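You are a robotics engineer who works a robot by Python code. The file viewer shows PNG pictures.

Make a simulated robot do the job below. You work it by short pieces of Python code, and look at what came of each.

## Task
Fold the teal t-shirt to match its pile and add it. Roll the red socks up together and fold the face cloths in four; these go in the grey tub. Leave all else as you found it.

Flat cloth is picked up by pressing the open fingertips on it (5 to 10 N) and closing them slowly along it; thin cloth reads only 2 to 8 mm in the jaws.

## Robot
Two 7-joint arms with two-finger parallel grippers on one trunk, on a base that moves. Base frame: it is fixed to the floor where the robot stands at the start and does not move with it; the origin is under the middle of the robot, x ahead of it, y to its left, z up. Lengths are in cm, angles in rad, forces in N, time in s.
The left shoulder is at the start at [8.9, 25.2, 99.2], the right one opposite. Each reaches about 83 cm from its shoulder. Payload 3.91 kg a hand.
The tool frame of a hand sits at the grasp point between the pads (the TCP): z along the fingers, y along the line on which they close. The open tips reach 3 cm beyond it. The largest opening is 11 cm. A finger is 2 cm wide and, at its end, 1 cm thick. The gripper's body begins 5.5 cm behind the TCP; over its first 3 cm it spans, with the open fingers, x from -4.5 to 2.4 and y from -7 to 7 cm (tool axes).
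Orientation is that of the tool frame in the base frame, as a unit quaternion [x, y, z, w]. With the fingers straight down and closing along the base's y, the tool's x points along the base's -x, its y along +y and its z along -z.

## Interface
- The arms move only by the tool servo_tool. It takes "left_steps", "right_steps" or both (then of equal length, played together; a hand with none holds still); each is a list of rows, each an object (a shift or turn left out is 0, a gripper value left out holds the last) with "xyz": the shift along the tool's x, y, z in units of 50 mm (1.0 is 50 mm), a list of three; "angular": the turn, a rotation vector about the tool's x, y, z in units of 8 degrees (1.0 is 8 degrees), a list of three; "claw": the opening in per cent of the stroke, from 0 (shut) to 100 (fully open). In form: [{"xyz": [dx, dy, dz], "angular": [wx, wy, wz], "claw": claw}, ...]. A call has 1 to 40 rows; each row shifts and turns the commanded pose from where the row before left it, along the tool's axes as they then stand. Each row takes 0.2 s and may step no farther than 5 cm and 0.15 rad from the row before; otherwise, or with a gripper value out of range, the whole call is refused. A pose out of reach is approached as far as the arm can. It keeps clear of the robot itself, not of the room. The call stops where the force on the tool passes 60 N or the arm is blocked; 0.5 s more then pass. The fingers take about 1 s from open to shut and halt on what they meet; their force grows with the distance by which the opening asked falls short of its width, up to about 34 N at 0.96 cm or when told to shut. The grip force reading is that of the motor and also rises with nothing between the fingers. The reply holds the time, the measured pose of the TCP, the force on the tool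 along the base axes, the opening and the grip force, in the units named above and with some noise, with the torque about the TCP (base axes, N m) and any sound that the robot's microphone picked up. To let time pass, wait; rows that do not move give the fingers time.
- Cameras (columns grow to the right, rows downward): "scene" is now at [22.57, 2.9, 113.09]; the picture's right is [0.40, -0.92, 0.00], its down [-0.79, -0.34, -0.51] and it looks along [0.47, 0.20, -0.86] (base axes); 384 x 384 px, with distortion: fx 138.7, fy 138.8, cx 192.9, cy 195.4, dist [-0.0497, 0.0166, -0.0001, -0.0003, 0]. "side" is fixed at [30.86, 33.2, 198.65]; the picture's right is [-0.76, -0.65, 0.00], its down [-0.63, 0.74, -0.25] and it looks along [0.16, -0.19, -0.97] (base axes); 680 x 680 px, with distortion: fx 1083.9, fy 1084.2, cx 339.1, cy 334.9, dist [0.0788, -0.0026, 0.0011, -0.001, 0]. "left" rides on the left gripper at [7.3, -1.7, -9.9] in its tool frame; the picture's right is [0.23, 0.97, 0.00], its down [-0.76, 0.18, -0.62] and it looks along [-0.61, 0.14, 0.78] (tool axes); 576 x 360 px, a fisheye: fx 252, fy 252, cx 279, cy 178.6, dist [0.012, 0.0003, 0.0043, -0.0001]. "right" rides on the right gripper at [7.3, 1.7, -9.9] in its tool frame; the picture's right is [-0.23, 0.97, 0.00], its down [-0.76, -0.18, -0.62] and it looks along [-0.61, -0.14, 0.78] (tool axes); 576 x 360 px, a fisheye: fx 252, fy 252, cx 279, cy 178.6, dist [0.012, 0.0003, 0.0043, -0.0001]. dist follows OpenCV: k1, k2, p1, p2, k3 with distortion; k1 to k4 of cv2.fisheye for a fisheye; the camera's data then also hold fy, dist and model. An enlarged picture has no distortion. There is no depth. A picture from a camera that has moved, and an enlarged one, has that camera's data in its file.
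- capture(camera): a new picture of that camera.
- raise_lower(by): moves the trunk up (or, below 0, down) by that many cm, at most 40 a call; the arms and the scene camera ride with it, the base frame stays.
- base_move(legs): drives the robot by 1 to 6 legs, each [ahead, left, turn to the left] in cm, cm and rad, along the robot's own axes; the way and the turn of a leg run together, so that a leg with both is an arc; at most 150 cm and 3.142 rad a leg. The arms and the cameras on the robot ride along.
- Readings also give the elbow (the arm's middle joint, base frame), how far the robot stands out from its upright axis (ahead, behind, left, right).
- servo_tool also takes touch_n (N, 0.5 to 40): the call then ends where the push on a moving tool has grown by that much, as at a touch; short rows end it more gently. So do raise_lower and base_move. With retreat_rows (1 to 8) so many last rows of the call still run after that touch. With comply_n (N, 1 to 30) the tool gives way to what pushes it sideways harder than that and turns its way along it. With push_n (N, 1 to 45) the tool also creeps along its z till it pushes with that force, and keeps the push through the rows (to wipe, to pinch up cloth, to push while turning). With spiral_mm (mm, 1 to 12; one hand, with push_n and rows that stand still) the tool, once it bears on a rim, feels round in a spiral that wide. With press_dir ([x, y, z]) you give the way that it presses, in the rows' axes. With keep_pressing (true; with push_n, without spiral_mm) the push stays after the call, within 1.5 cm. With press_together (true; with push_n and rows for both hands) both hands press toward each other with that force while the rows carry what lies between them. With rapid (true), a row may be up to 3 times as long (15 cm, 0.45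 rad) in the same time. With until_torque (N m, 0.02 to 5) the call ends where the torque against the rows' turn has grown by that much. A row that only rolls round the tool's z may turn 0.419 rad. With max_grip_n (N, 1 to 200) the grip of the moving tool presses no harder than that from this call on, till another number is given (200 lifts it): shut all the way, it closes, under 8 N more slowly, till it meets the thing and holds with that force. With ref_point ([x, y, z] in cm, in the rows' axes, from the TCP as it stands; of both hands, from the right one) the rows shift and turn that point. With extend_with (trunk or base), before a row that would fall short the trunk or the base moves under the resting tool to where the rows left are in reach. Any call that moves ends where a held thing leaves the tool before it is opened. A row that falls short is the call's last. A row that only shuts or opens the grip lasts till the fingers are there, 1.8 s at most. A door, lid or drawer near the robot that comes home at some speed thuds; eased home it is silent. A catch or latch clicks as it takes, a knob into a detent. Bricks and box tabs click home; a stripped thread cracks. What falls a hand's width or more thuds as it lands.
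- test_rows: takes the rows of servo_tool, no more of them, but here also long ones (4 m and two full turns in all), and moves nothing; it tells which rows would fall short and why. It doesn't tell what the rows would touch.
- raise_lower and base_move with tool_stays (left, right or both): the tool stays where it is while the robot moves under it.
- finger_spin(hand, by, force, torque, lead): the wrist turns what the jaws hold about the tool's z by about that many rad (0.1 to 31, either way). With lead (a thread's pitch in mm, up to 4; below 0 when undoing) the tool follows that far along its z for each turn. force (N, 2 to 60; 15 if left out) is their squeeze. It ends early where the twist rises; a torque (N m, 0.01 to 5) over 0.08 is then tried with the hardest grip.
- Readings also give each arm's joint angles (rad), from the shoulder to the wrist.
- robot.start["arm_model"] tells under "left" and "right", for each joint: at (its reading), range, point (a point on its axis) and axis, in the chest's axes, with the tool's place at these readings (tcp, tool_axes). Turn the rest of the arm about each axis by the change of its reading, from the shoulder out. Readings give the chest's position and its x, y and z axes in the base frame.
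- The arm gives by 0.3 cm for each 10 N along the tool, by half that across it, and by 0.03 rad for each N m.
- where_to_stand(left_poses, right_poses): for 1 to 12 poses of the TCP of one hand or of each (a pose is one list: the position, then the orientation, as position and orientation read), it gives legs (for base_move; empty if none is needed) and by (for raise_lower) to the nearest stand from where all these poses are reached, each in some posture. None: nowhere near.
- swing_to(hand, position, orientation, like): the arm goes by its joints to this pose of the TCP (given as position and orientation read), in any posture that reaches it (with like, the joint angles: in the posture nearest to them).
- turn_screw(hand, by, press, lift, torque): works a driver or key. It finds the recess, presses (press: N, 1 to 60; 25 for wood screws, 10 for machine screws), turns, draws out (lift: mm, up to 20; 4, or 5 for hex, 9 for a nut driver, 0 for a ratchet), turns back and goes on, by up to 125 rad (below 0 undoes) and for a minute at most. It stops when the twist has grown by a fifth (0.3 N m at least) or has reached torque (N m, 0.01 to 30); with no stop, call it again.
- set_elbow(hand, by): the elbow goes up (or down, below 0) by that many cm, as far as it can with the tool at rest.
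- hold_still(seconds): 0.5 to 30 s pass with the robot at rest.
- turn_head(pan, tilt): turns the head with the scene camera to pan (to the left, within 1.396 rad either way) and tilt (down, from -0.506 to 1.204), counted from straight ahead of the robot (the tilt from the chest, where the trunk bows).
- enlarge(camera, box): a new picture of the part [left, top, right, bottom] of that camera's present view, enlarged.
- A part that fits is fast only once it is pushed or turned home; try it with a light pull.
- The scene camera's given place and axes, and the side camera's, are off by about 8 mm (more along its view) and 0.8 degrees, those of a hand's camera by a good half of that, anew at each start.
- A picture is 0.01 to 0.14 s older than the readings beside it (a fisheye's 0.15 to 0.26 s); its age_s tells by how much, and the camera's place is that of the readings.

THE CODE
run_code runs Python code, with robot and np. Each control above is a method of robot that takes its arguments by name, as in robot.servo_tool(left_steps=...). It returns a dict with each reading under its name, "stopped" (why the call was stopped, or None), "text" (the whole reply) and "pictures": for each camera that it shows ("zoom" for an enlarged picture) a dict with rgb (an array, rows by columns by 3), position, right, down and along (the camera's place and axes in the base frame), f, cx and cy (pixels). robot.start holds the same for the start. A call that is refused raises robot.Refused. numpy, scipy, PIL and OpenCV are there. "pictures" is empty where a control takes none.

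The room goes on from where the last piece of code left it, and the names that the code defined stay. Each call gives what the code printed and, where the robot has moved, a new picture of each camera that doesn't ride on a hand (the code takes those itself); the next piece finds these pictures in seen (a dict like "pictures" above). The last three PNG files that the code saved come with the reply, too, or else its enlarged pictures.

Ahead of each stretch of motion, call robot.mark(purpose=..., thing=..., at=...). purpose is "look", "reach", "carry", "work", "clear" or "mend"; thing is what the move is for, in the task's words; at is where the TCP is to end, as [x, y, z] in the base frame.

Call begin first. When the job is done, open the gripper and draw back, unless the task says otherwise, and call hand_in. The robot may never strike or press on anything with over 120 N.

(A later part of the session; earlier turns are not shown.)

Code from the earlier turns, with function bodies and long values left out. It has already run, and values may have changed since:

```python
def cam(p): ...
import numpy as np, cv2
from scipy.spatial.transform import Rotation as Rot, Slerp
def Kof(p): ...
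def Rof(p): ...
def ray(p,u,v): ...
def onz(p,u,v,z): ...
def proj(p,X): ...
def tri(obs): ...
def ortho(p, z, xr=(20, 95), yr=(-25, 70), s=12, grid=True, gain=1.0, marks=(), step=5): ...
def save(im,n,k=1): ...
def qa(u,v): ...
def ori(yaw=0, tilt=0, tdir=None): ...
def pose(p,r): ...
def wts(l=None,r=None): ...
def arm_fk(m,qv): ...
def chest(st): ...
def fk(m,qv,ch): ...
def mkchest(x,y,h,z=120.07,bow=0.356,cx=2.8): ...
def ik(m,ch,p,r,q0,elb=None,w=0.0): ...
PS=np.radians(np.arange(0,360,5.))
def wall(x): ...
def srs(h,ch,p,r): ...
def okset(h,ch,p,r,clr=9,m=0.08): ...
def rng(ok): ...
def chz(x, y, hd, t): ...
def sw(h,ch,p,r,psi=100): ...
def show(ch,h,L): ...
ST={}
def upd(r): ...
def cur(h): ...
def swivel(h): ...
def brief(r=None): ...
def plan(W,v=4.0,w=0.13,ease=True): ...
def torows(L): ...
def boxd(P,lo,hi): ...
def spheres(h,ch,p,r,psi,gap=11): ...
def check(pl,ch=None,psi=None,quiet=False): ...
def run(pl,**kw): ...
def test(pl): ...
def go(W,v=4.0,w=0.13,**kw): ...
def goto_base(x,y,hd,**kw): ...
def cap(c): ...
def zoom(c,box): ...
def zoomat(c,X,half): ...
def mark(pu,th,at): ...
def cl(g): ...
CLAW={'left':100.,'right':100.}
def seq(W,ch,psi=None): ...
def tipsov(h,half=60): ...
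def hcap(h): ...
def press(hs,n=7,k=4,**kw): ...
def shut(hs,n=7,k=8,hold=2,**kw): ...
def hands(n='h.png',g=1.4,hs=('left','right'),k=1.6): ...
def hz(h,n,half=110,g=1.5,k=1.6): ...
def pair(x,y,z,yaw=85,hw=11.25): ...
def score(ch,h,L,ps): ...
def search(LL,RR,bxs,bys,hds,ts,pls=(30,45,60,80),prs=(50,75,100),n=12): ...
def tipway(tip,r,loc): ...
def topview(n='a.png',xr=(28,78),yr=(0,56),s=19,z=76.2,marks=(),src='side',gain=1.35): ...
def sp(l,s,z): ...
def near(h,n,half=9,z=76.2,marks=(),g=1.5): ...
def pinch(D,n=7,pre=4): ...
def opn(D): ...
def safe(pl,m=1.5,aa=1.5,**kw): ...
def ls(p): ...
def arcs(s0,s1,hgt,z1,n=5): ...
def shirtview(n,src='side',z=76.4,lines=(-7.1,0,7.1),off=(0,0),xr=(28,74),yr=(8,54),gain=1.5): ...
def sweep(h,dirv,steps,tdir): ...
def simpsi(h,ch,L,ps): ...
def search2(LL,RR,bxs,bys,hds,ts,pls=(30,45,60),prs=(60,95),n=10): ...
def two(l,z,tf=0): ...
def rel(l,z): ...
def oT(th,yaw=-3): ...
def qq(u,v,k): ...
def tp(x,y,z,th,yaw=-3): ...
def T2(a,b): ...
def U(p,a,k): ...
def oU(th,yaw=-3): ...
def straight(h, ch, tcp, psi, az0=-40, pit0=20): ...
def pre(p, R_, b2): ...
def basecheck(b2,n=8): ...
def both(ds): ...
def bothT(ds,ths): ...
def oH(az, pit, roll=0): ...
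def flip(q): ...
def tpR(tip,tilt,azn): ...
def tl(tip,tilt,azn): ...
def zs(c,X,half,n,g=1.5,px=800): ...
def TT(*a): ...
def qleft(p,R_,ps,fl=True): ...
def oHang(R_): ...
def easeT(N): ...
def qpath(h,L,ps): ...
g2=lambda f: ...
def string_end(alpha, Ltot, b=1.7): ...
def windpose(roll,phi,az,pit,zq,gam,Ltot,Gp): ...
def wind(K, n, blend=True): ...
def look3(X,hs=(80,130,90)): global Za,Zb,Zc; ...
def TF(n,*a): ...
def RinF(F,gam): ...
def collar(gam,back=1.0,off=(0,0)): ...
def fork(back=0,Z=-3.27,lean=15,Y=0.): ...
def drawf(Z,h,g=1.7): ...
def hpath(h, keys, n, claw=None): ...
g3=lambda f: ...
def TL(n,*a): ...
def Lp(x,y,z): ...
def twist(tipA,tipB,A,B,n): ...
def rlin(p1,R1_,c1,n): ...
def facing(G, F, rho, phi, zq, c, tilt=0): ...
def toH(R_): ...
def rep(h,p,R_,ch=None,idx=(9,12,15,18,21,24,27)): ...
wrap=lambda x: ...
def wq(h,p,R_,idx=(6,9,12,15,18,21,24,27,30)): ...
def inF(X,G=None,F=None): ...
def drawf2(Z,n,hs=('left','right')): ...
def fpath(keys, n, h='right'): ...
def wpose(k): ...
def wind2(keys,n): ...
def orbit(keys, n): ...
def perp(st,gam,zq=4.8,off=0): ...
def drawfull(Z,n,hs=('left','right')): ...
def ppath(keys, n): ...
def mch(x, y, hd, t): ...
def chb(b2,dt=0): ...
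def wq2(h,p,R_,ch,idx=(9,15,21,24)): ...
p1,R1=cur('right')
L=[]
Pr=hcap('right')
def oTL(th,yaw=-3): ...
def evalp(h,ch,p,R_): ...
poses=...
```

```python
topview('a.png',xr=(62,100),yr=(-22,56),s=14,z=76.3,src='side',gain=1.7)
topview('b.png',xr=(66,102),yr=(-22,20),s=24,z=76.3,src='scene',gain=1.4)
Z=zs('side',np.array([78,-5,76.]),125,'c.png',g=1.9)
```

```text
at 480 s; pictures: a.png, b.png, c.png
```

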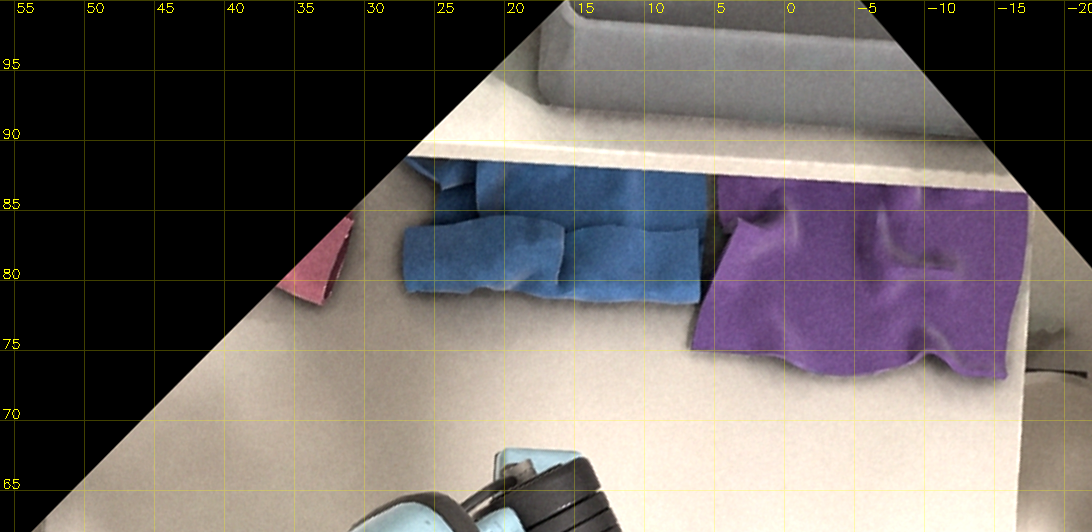

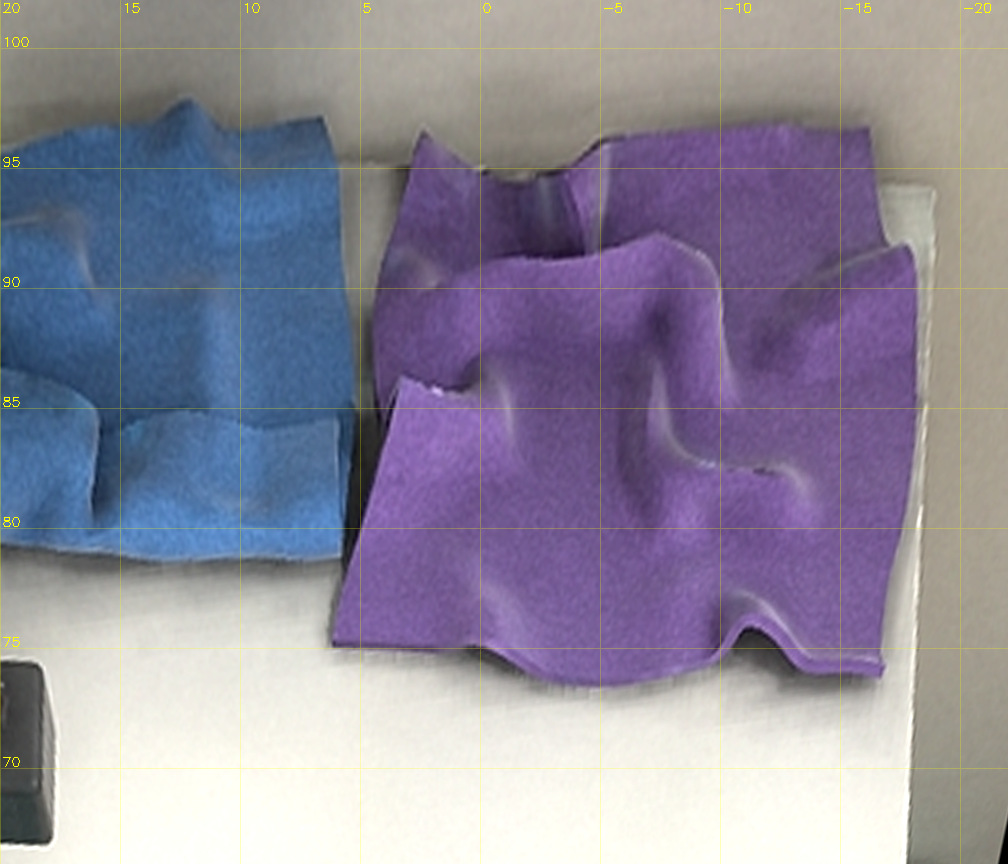

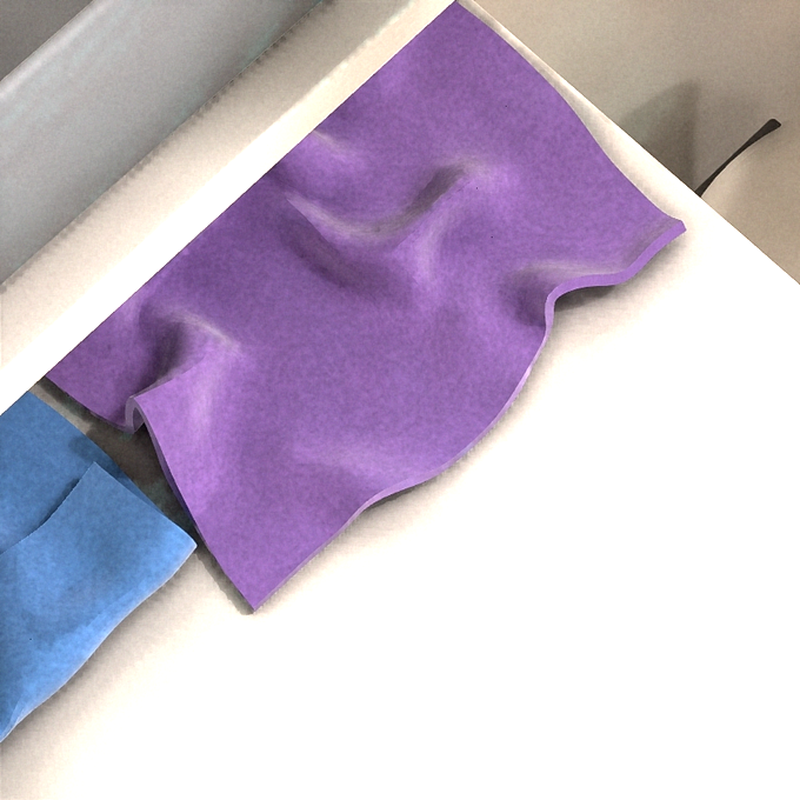

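```python
Rm=Slerp([0,1],Rot.concatenate([oT(20),oU(35)]))
W={'right':[((79,-8,127.8),oT(22),cl(8.5)),((68,-8,127),Rm(0.3),cl(9)),((63,-7.5,119),Rm(0.7),cl(10)),((63,-7,108),oU(35),cl(11))],
   'left':[((57.5,20.8,89.8),None,None),((59,20,89.3),None,None),((60.5,19.4,88.6),None,None),((62,19,88),None,None)]}
pl=plan(W,v=3.5,w=0.13)
if safe(pl,m=1.5,aa=2,psi={'right':75}):
    mark('reach','purple face cloth',(63,-7,108))
    r=run(pl)
```

```text
left rows 15 margin (np.float64(0.23), 15, array([ 1.57, -0.17, -1.97,  0.98,  1.47, -1.02, -0.76])) out of reach [] {}
right rows 15 margin (np.float64(0.06), 8, array([ 1.83,  1.09, -1.15,  2.07,  1.34, -1.95, -1.05])) out of reach [] {}
arm-arm (np.float64(13.8), 'wrist', 'body', 15)
l [61.99 18.98 88.05] z [ 0.21 -0.01 -0.98] F [-0.3  0.1  0. ] gap 4.02 grip 0.1 E [ 35.7  37.2 117.9] sw 100 q [ 1.55 -0.16 -1.94  0.98  1.43 -1.04 -0.76]
r [ 63.11  -7.   107.9 ] z [ 0.57 -0.03 -0.82] F [ 0.1 -0.1  1. ] gap 10.99 grip 0.0 E [ 46.71 -36.72 124.79] sw 90 q [ 1.72  1.23 -1.62  2.33  0.91 -1.52 -1.57]
  > left joints allow a turn about the tool's z of: [2.094, -3.84]
  > right joints allow a turn about the tool's z of: [4.712, -1.396]
  > stops so far: 2
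at 483 s; pictures: scene, side
```

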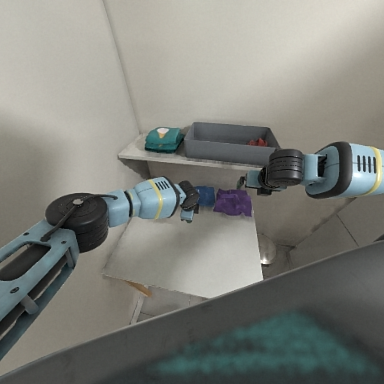

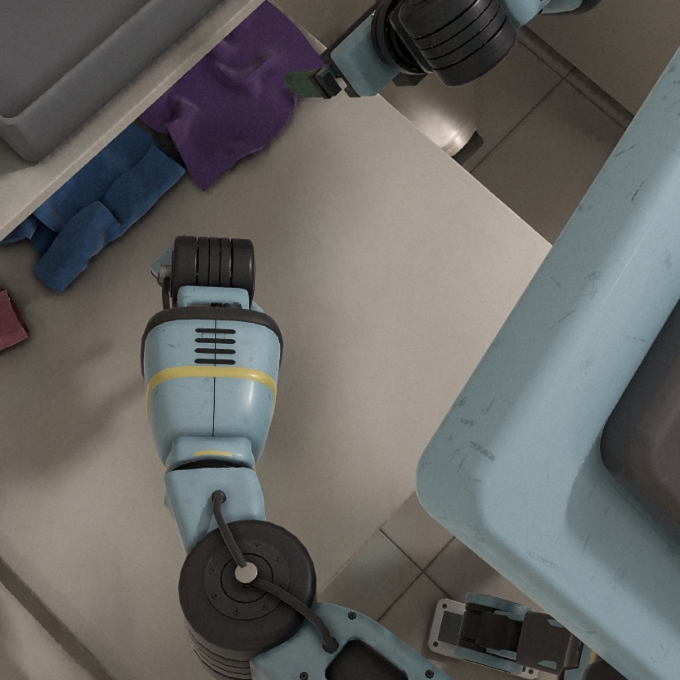

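```python
mark('reach','purple face cloth',(63,-7,95))
r=goto_base(7.5,4,3,tool_stays='both')
if not r['stopped']:
    r=upd(robot.raise_lower(by=-13,tool_stays='left'));brief(r)
    print(chest(ST));print([l for l in r['text'].split('\n') if l.startswith('trunk')])
    hands('a.png')
```

```text
l [62.32 18.54 88.05] z [ 0.21 -0.01 -0.98] F [-0.3 -0.1 -0.1] gap 4.02 grip 0.1 E [ 39.48  39.09 120.29] sw 110 q [ 1.63  0.34 -1.99  1.29  1.4  -0.98 -0.61]
r [ 63.17  -7.52 107.92] z [ 0.57 -0.04 -0.82] F [-0.2  0.1  1. ] gap 10.99 grip 0.0 E [ 40.51 -35.2  124.58] sw 90 q [ 1.72  0.57 -1.6   1.8   0.95 -1.42 -1.74]
  > stops so far: 2
base [7.7, 3.91, 0.047]
l [62.37 18.59 88.21] z [ 0.21 -0.02 -0.98] F [-0.6 -0.3  0. ] gap 4.02 grip 0.1 E [ 43.21  44.99 113.19] sw 100 q [ 2.18  0.52 -1.83  1.73  1.43 -1.26 -0.44]
r [63.09 -7.48 95.09] z [ 0.57 -0.04 -0.82] F [-0.1  0.2  0.8] gap 10.99 grip 0.1 E [ 44.92 -35.9  104.2 ] sw 75 q [ 1.81  0.6  -1.27  2.03  0.82 -1.72 -1.77]
  > stops so far: 2
(array([ 13.02,   4.25, 111.92]), array([[ 0.87, -0.05,  0.49],
       [ 0.04,  1.  ,  0.02],
       [-0.49,  0.  ,  0.87]]))
['trunk travel left (down, up): [-37.4, 14.0]']
at 489 s; pictures: scene, side, a.png
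```

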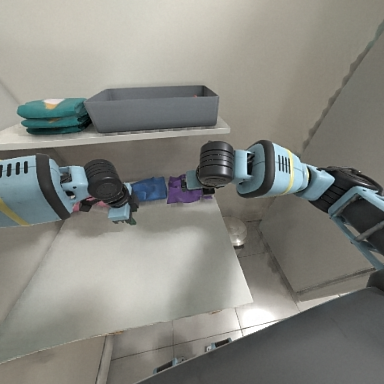

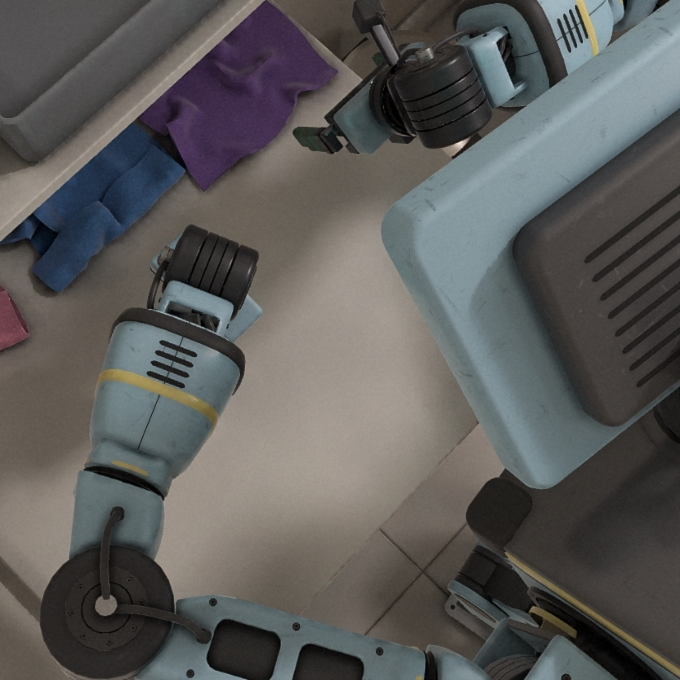

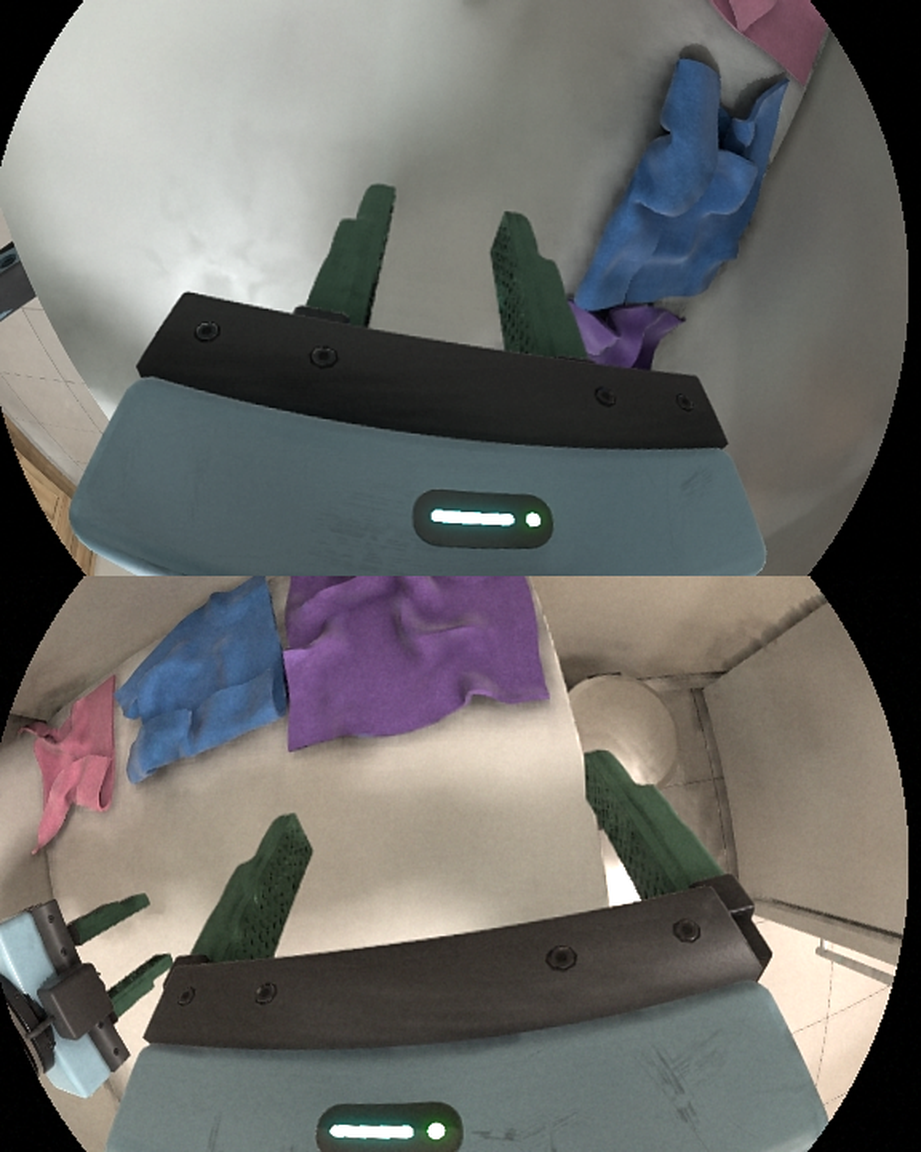

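```python
def drag(h,pts,n=4,v=2.0,pre_=3,R_=None):
    p,R1=cur(h);pl=plan({h:[((x,y,p[2]),R1 if R_ is None else R_,None) for x,y in pts]},v=v,w=0.08)
    rows=[{}]*pre_+torows(pl[h])
    r=upd(robot.servo_tool(**{h+'_steps':rows},push_n=n,press_dir=[float(a) for a in R1.inv().apply([0,0,-1])]));brief(r);return r
pl=plan({'right':[((70,-5.3,86),oU(35),cl(7.5)),((74.5,-4.7,80.3),oU(35),cl(7))]},v=[3.5,2.5])
chk=plan({'right':[((74.5,-4.7,80),oU(35),None),((56,-4,80),oU(35),None),((46.5,0,80),oU(35),None)]},v=4)
check(chk)
if safe(pl,m=1.5,aa=2):
    mark('reach','purple face cloth',(74.5,-4.7,79.4))
    r=run(pl)
    mark('work','purple face cloth',(46.5,0,79.4))
    r=drag('right',[(57,-3.9),(51,-1.6),(46.5,0.3)],n=4)
    topview('a.png',xr=(38,82),yr=(-20,24),s=20,z=76.3,src='right',gain=1.5)
    topview('b.png',xr=(38,82),yr=(-20,24),s=20,z=76.3,src='side',gain=1.6)
```

```text
right rows 17 margin (np.float64(0.16), 17, array([ 1.6 ,  0.37, -1.72,  2.26,  0.45, -1.85, -1.24])) out of reach [] {'shelf': (3.2, 'cam', 2)}
arm-arm (np.float64(11.9), 'body', 'wrist', 7)
right rows 8 margin (np.float64(0.29), 0, array([ 1.81,  0.6 , -1.27,  2.03,  0.82, -1.72, -1.77])) out of reach [] {'shelf': (3.7, 'cam', 2)}
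arm-arm (np.float64(11.9), 'body', 'wrist', 8)
l [62.36 18.57 88.06] z [ 0.21 -0.02 -0.98] F [-0.6  0.   0.1] gap 4.02 grip 0.0 E [ 43.2   44.99 113.1 ] sw 100 q [ 2.17  0.52 -1.83  1.73  1.43 -1.25 -0.44]
r [74.59 -4.75 80.12] z [ 0.57 -0.03 -0.82] F [-0.3  0.2  1.1] gap 7.07 grip 0.1 E [ 45.71 -29.19  98.39] sw 75 q [ 1.66  0.38 -1.39  1.4   0.62 -1.26 -1.94]
  > right joints allow a turn about the tool's z of: [4.712, -1.571]
  > stops so far: 2
l [62.36 18.57 88.04] z [ 0.21 -0.02 -0.98] F [-0.6  0.   0.1] gap 4.02 grip 0.1 E [ 43.2   44.99 113.1 ] sw 100 q [ 2.17  0.52 -1.83  1.73  1.43 -1.25 -0.44]
r [46.44  0.39 78.86] z [ 0.57 -0.03 -0.82] F [-0.1  0.2  1.3] gap 7.07 grip 0.1 E [ 41.3  -29.19  90.9 ] sw 65 q [ 1.4   0.38 -1.57  2.23  0.3  -1.9  -1.41]
  > right joints allow a turn about the tool's z of: [3.491, -2.618]
  > stops so far: 2
at 495 s; pictures: scene, side, a.png, b.png
```

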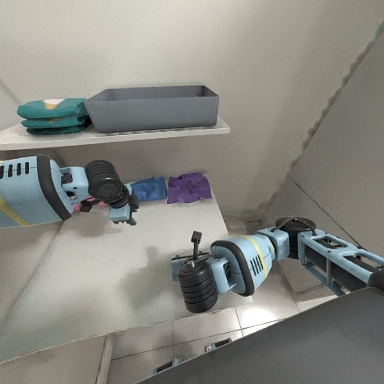

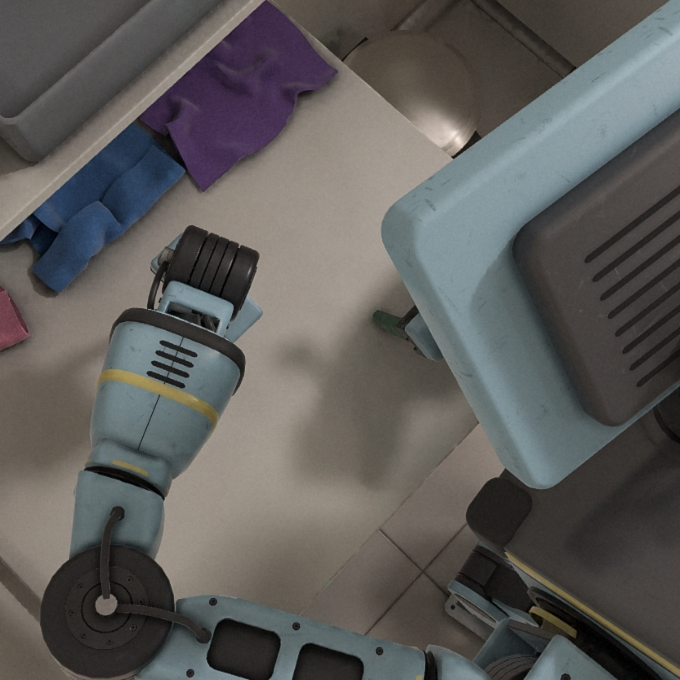

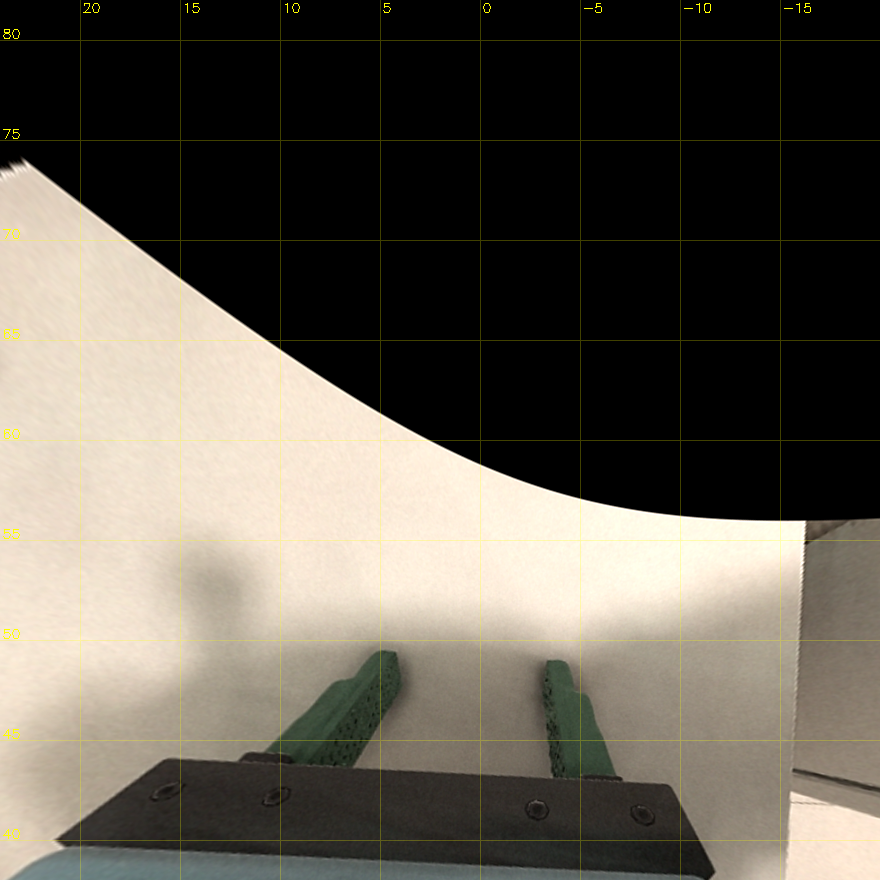

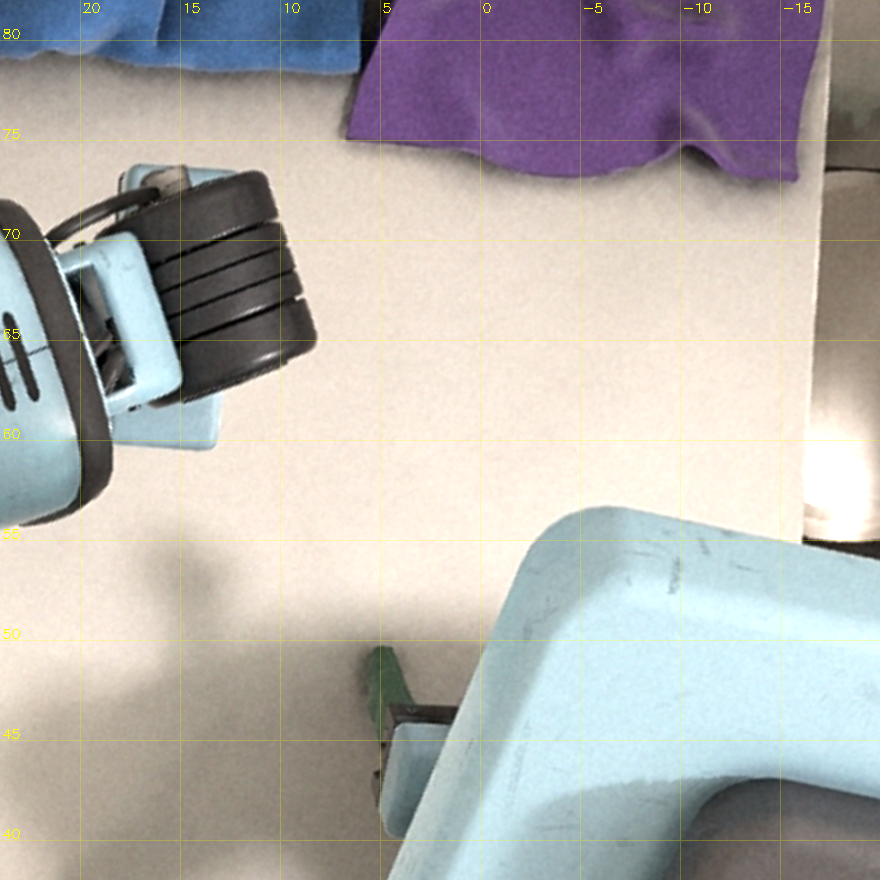

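```python
def down(hs,z=None,n=3,step=0.25,k=8):
    S={h+'_steps':torows([(cur(h)[0]-np.array([0,0,step*i]),cur(h)[1],0) for i in range(k+1)]) for h in hs}
    r=upd(robot.servo_tool(**S,touch_n=n));brief(r);return r
pl=plan({'right':[((50,-0.3,81.5),oU(35),None),((70,-4.2,82),oU(35),None),((74.8,-4.7,79.9),oU(35),cl(7))]},v=[3,4.5,2.5])
if safe(pl,m=1.5,aa=2):
    mark('mend','purple face cloth',(74.8,-4.7,79.2))
    r=run(pl);r=down(['right'],n=3)
    hz('right','a.png',half=150)
```

```text
right rows 10 margin (np.float64(0.11), 1, array([ 1.44,  0.38, -1.55,  2.23,  0.34, -1.89, -1.41])) out of reach [] {'table': (5.6, 'body', 0)}
arm-arm (np.float64(10.5), 'body', 'body', 4)
l [62.36 18.57 88.04] z [ 0.21 -0.02 -0.98] F [-0.4 -0.1  0.1] gap 4.02 grip 0.0 E [ 43.2   44.99 113.1 ] sw 100 q [ 2.17  0.52 -1.83  1.73  1.43 -1.25 -0.44]
r [74.87 -4.83 79.94] z [ 0.57 -0.03 -0.82] F [-0.3  0.4  0.9] gap 7.07 grip 0.1 E [ 45.49 -28.91  97.61] sw 75 q [ 1.63  0.37 -1.35  1.38  0.6  -1.26 -1.98]
  > right joints allow a turn about the tool's z of: [4.712, -1.571]
  > stops so far: 2
STOPPED: stopped in row 5 (right hand): the force on the tool changed by as much as was asked; the commanded pose now lies on the row's line, as far along as the tool got
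l [62.34 18.58 88.04] z [ 0.21 -0.02 -0.98] F [-0.6  0.   0.3] gap 4.02 grip 0.1 E [ 43.2   44.99 113.1 ] sw 100 q [ 2.17  0.52 -1.83  1.73  1.43 -1.25 -0.44]
r [74.88 -4.72 79.23] z [ 0.57 -0.03 -0.82] F [-0.1  0.   2.4] gap 6.97 grip 0.0 E [ 45.39 -28.7   97.3 ] sw 75 q [ 1.62  0.37 -1.35  1.37  0.59 -1.25 -1.97]
  > right joints allow a turn about the tool's z of: [4.538, -1.571]
  > stops so far: 2
  > stopped in row 5 (right hand): the force on the tool changed by as much as was asked; the commanded pose now lies on the row's line, as far along as the tool got
at 499 s; pictures: scene, side, a.png
```

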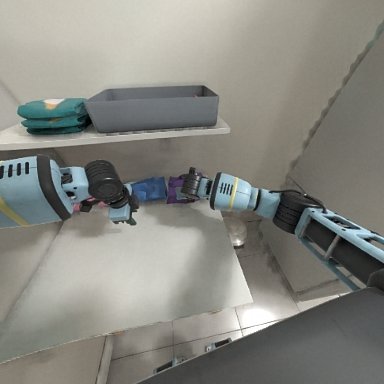

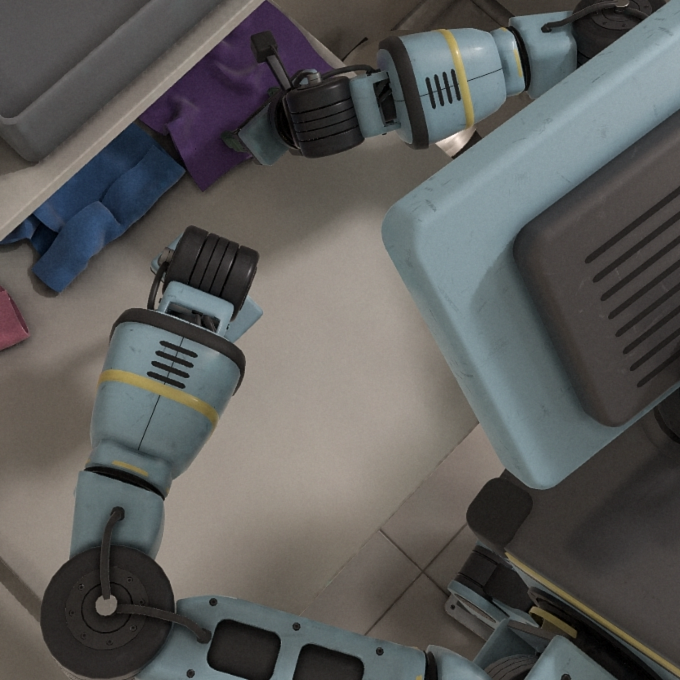

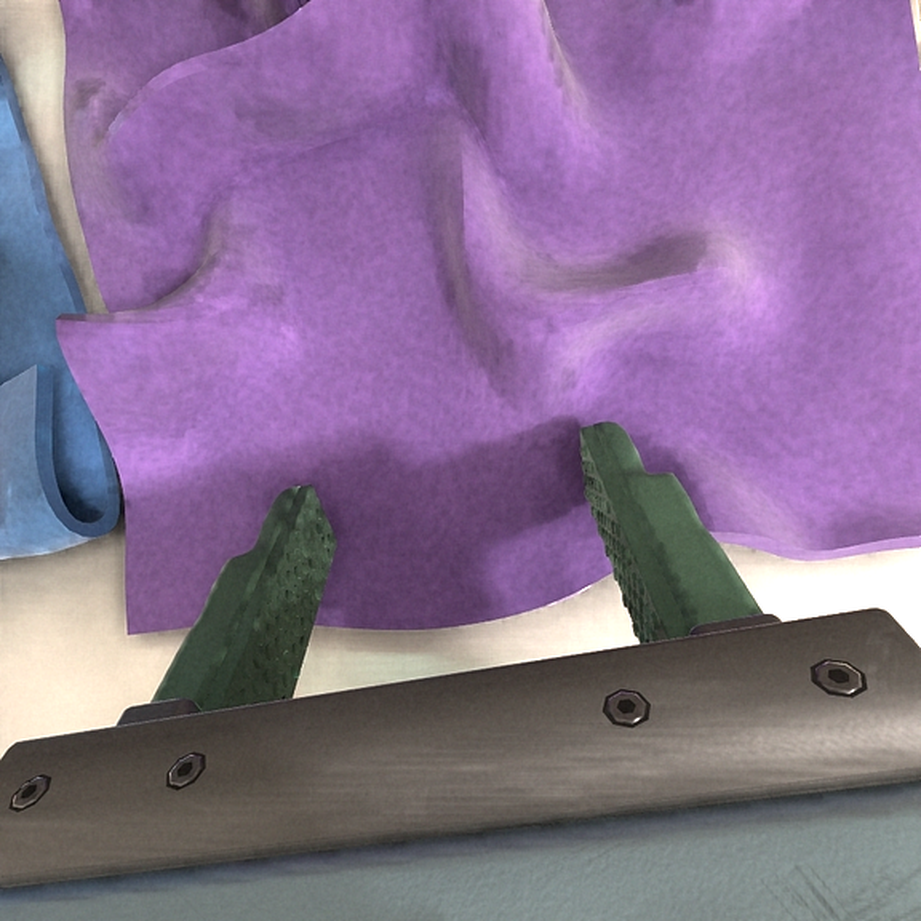

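```python
mark('work','purple face cloth',(47,0.3,79.1))
r=drag('right',[(58,-3.9),(52,-1.6),(47,0.3)],n=6,v=1.8,pre_=3)
topview('a.png',xr=(38,82),yr=(-20,24),s=20,z=76.3,src='scene',gain=1.3)
topview('b.png',xr=(38,82),yr=(-20,24),s=20,z=76.3,src='side',gain=1.6)
```

```text
l [62.35 18.57 88.05] z [ 0.21 -0.02 -0.98] F [-0.6  0.   0.2] gap 4.02 grip 0.1 E [ 43.2   44.99 113.1 ] sw 100 q [ 2.17  0.52 -1.83  1.73  1.43 -1.25 -0.44]
r [47.07  0.23 79.12] z [ 0.58 -0.03 -0.81] F [ 1.7 -0.2  6.2] gap 6.99 grip 0.3 E [ 40.8  -29.4   90.29] sw 60 q [ 1.37  0.38 -1.53  2.22  0.28 -1.9  -1.46]
  > right joints allow a turn about the tool's z of: [3.491, -2.618]
  > stops so far: 2
at 504 s; pictures: scene, side, a.png, b.png
```

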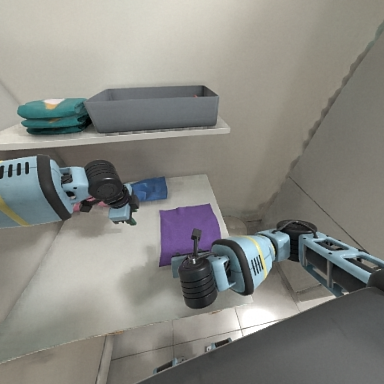

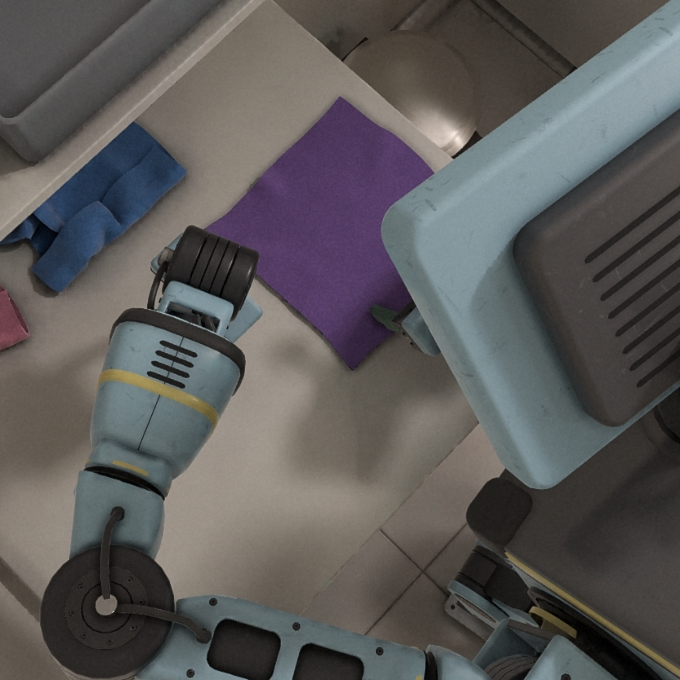

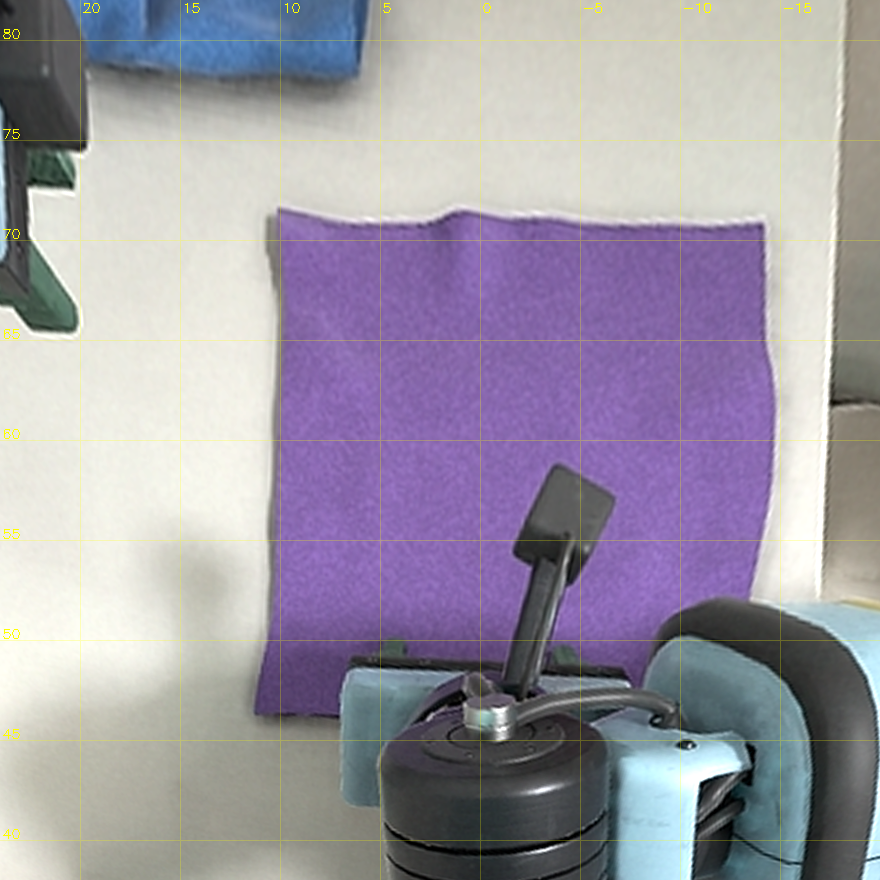

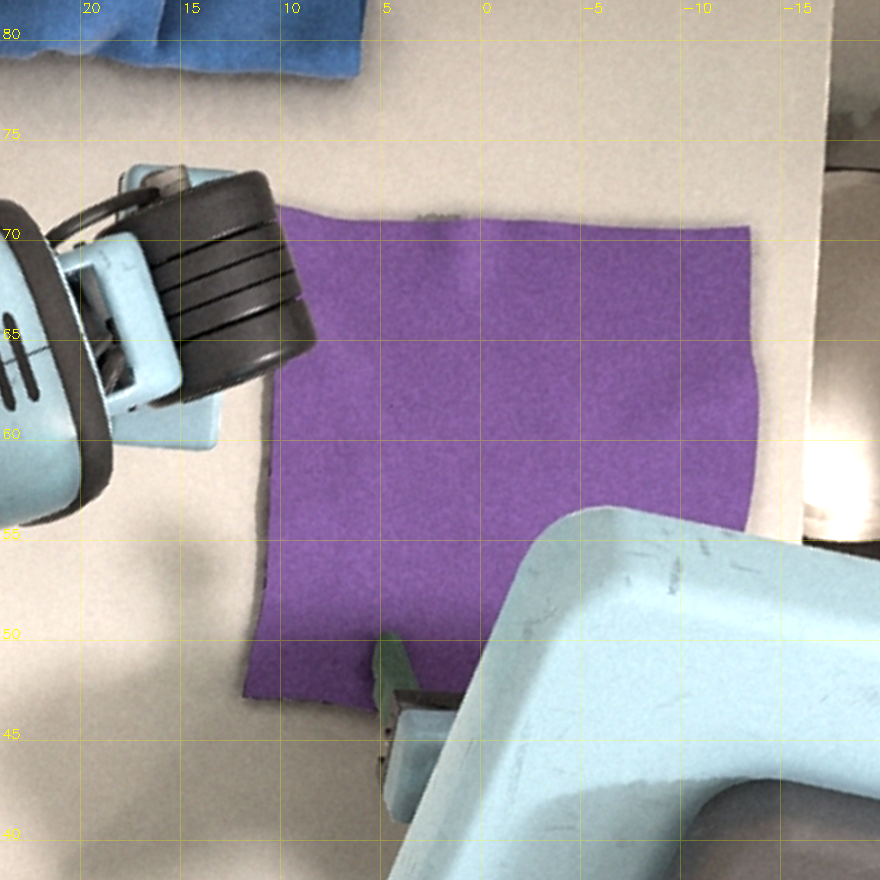

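```python
YAW=-2
tL=np.array([71.3-0.35-0.5-1.65,8.9,80.6]);tR=np.array([70.6-0.35-0.5-1.65,-12.0,80.9])
Rm=Slerp([0,1],Rot.concatenate([oU(35),oT(0,YAW)]))
W={'right':[((49,-0.5,83),Rm(0.12),cl(6.5)),((62,-9,84),Rm(0.72),cl(4)),(tR,oT(0,YAW),cl(3.3))],
   'left':[((63,17.5,87.3),None,None),((66.5,12,84),oTL(4,YAW),cl(3.5)),(tL,oTL(0,YAW),cl(3.3))]}
pl=plan(W,v=[2.5,4,2],w=0.13)
if safe(pl,m=1.5,aa=1.5):
    mark('reach','purple face cloth',tR)
    r=run(pl);near('left','a.png',half=7,z=76.3);near('right','b.png',half=7,z=76.3)
```

```text
left rows 15 margin (np.float64(0.44), 15, array([ 1.98,  0.03, -1.81,  0.92,  1.64, -1.32, -0.76])) out of reach [] {'shelf': (2.5, 'wrist', 12), 'lwall': (3.9, 'elbow', 0)}
right rows 15 margin (np.float64(0.01), 3, array([ 1.42,  0.37, -1.34,  2.19,  0.48, -2.  , -1.31])) out of reach [] {'shelf': (2.6, 'wrist', 14), 'table': (5.9, 'body', 0)}
arm-arm (np.float64(7.5), 'body', 'body', 7)
l [68.76  8.9  80.61] z [-0.  0. -1.] F [-0.4  0.2  0.2] gap 3.43 grip 0.1 E [ 46.7   29.3  106.61] sw 100 q [ 1.96  0.04 -1.77  0.92  1.6  -1.34 -0.76]
r [ 67.98 -12.01  80.56] z [-0.01  0.   -1.  ] F [-0.2  0.2  0.9] gap 3.38 grip 0.1 E [ 44.49 -31.69  97.48] sw 65 q [ 1.58  0.45 -1.09  1.32  1.09 -1.69 -0.75]
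  > left joints allow a turn about the tool's z of: [2.094, -3.665]
  > right joints allow a turn about the tool's z of: [4.014, -2.269]
  > stops so far: 2
at 507 s; pictures: scene, side, a.png, b.png
```

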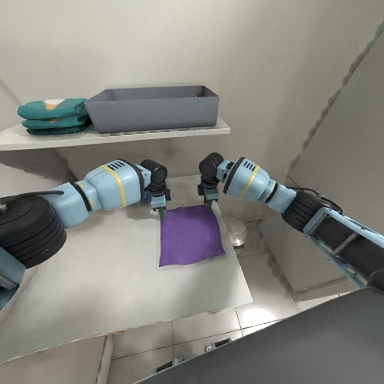

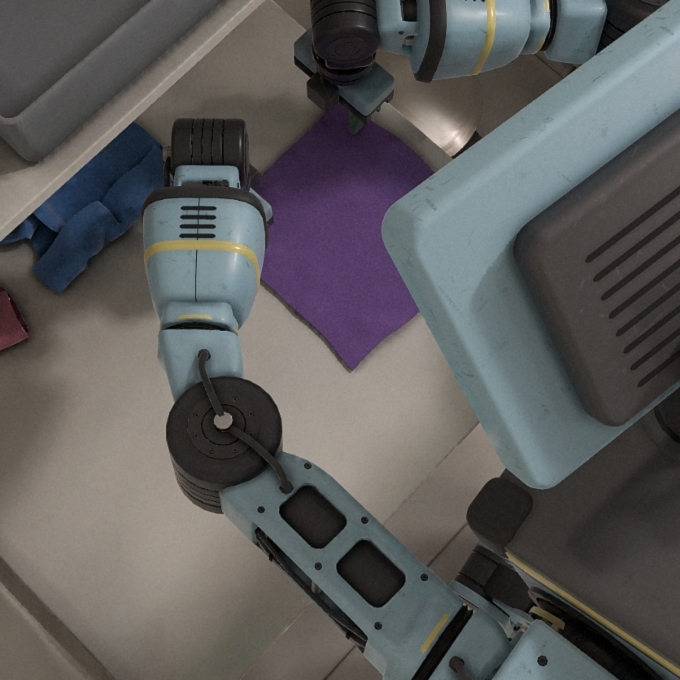

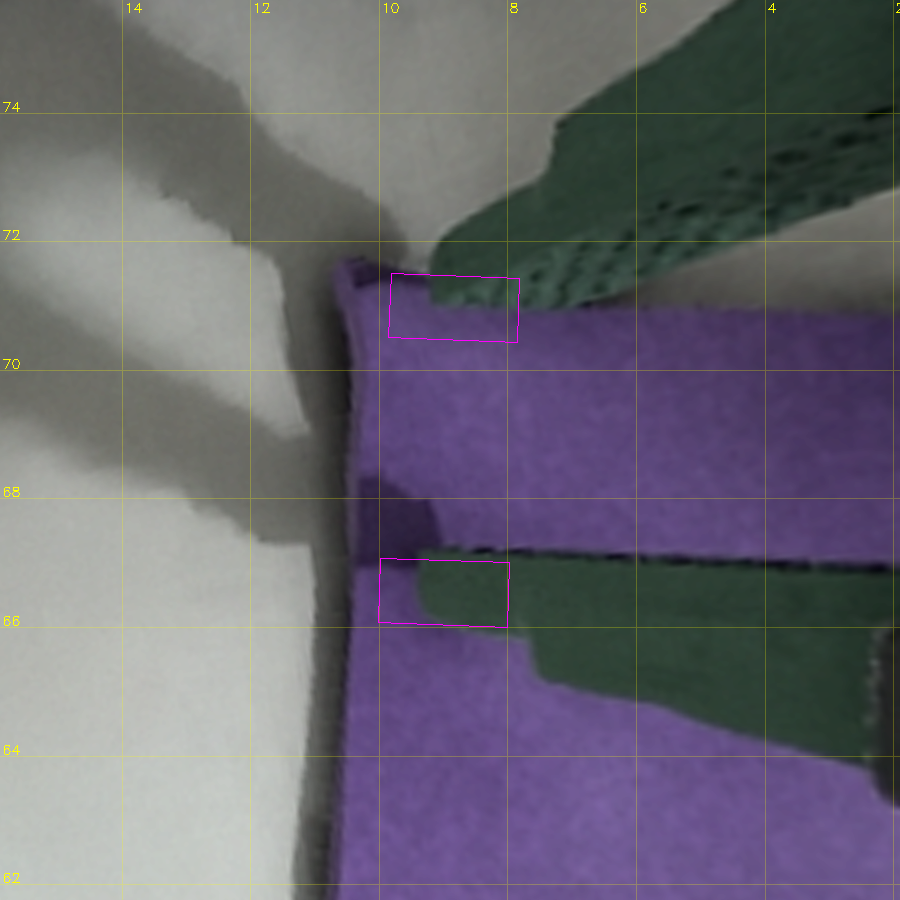

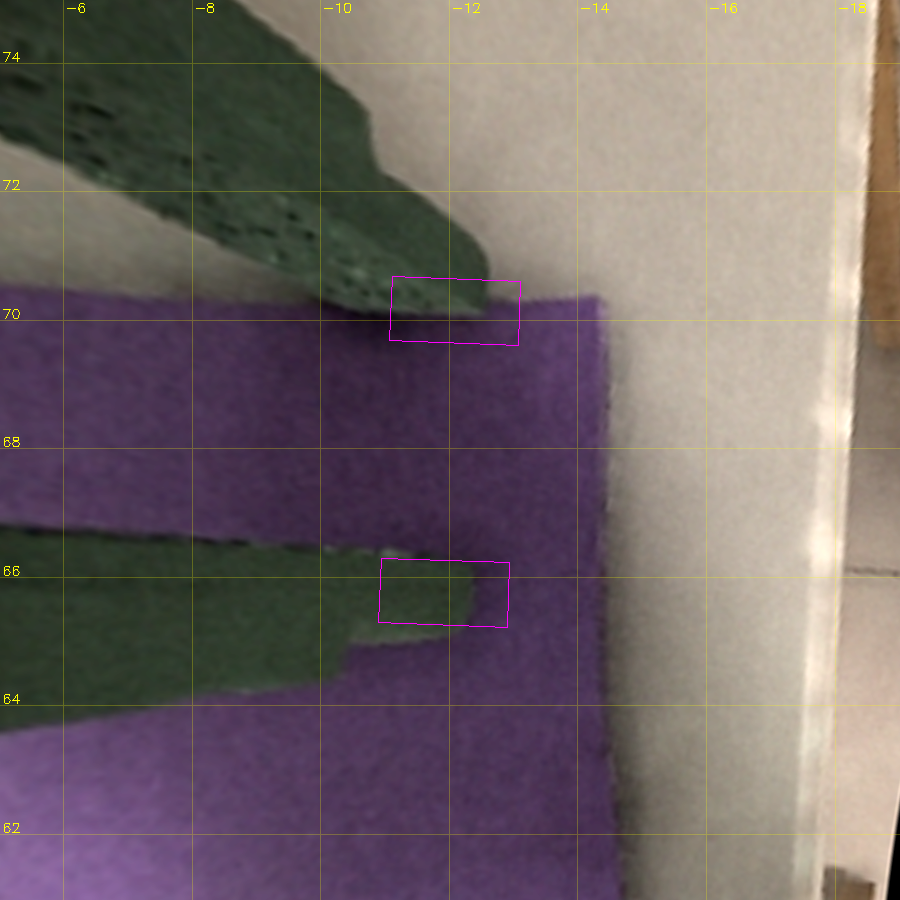

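```python
def pinch2(D,n=7,pre_=4,grip=12,last=1.5,**kw):
    G={h:ST[h+'_finger_gap'] for h in D};k=max(int(np.ceil((max(G.values())-last)/0.6)),1);S={}
    for h,sg in D.items():
        gs=np.linspace(G[h],last,k+1);rows=[{}]*pre_
        for a,b in zip(gs[:-1],gs[1:]): rows=rows+[{'xyz':[0,float(sg*(a-b)/2/5),0],'claw':float(cl(b))}]
        rows=rows+[{'xyz':[0,float(sg*0.4/5),0],'claw':0.},{},{},{}];S[h+'_steps']=rows;CLAW[h]=0.
    r=upd(robot.servo_tool(**S,push_n=n,max_grip_n=grip,**kw));brief(r);return r
mark('reach','purple face cloth',(68.0,-12.2,79.2))
r=go({'left':[((68.7,8.9,79.15),oTL(0,YAW),None)],'right':[((68.0,-12.2,79.45),oT(0,YAW),None)]},v=0.8)
r=pinch2({'left':-1,'right':1})
hz('left','a.png',half=90,k=1.3);hz('right','b.png',half=90,k=1.3)
```

```text
l [68.71  8.91 79.24] z [-0.   -0.01 -1.  ] F [-0.6  0.1  3.4] gap 3.32 grip 0.0 E [ 46.59  29.1  105.71] sw 95 q [ 1.94  0.03 -1.77  0.9   1.59 -1.32 -0.77]
r [ 68.01 -12.13  79.42] z [-0. -0. -1.] F [-0.1  0.4  1.2] gap 3.08 grip 0.1 E [ 44.2  -31.69  97.09] sw 65 q [ 1.57  0.45 -1.1   1.31  1.07 -1.66 -0.76]
  > left joints allow a turn about the tool's z of: [2.094, -3.665]
  > right joints allow a turn about the tool's z of: [4.189, -2.269]
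  > stops so far: 2
l [67.46  8.98 79.25] z [ 0. -0. -1.] F [-0.2  0.4  6.8] gap 0.43 grip 17.2 E [ 46.59  30.4  105.91] sw 95 q [ 1.94  0.07 -1.77  1.    1.57 -1.32 -0.7 ]
r [ 66.83 -12.11  79.24] z [ 0.01  0.   -1.  ] F [0.9 0.3 7.9] gap 1.11 grip 10.0 E [ 43.58 -32.61  96.58] sw 65 q [ 1.54  0.48 -1.09  1.38  1.06 -1.66 -0.72]
  > left joints allow a turn about the tool's z of: [2.269, -3.665]
  > right joints allow a turn about the tool's z of: [4.189, -2.269]
  > stops so far: 2
at 512 s; pictures: scene, side, a.png, b.png
```

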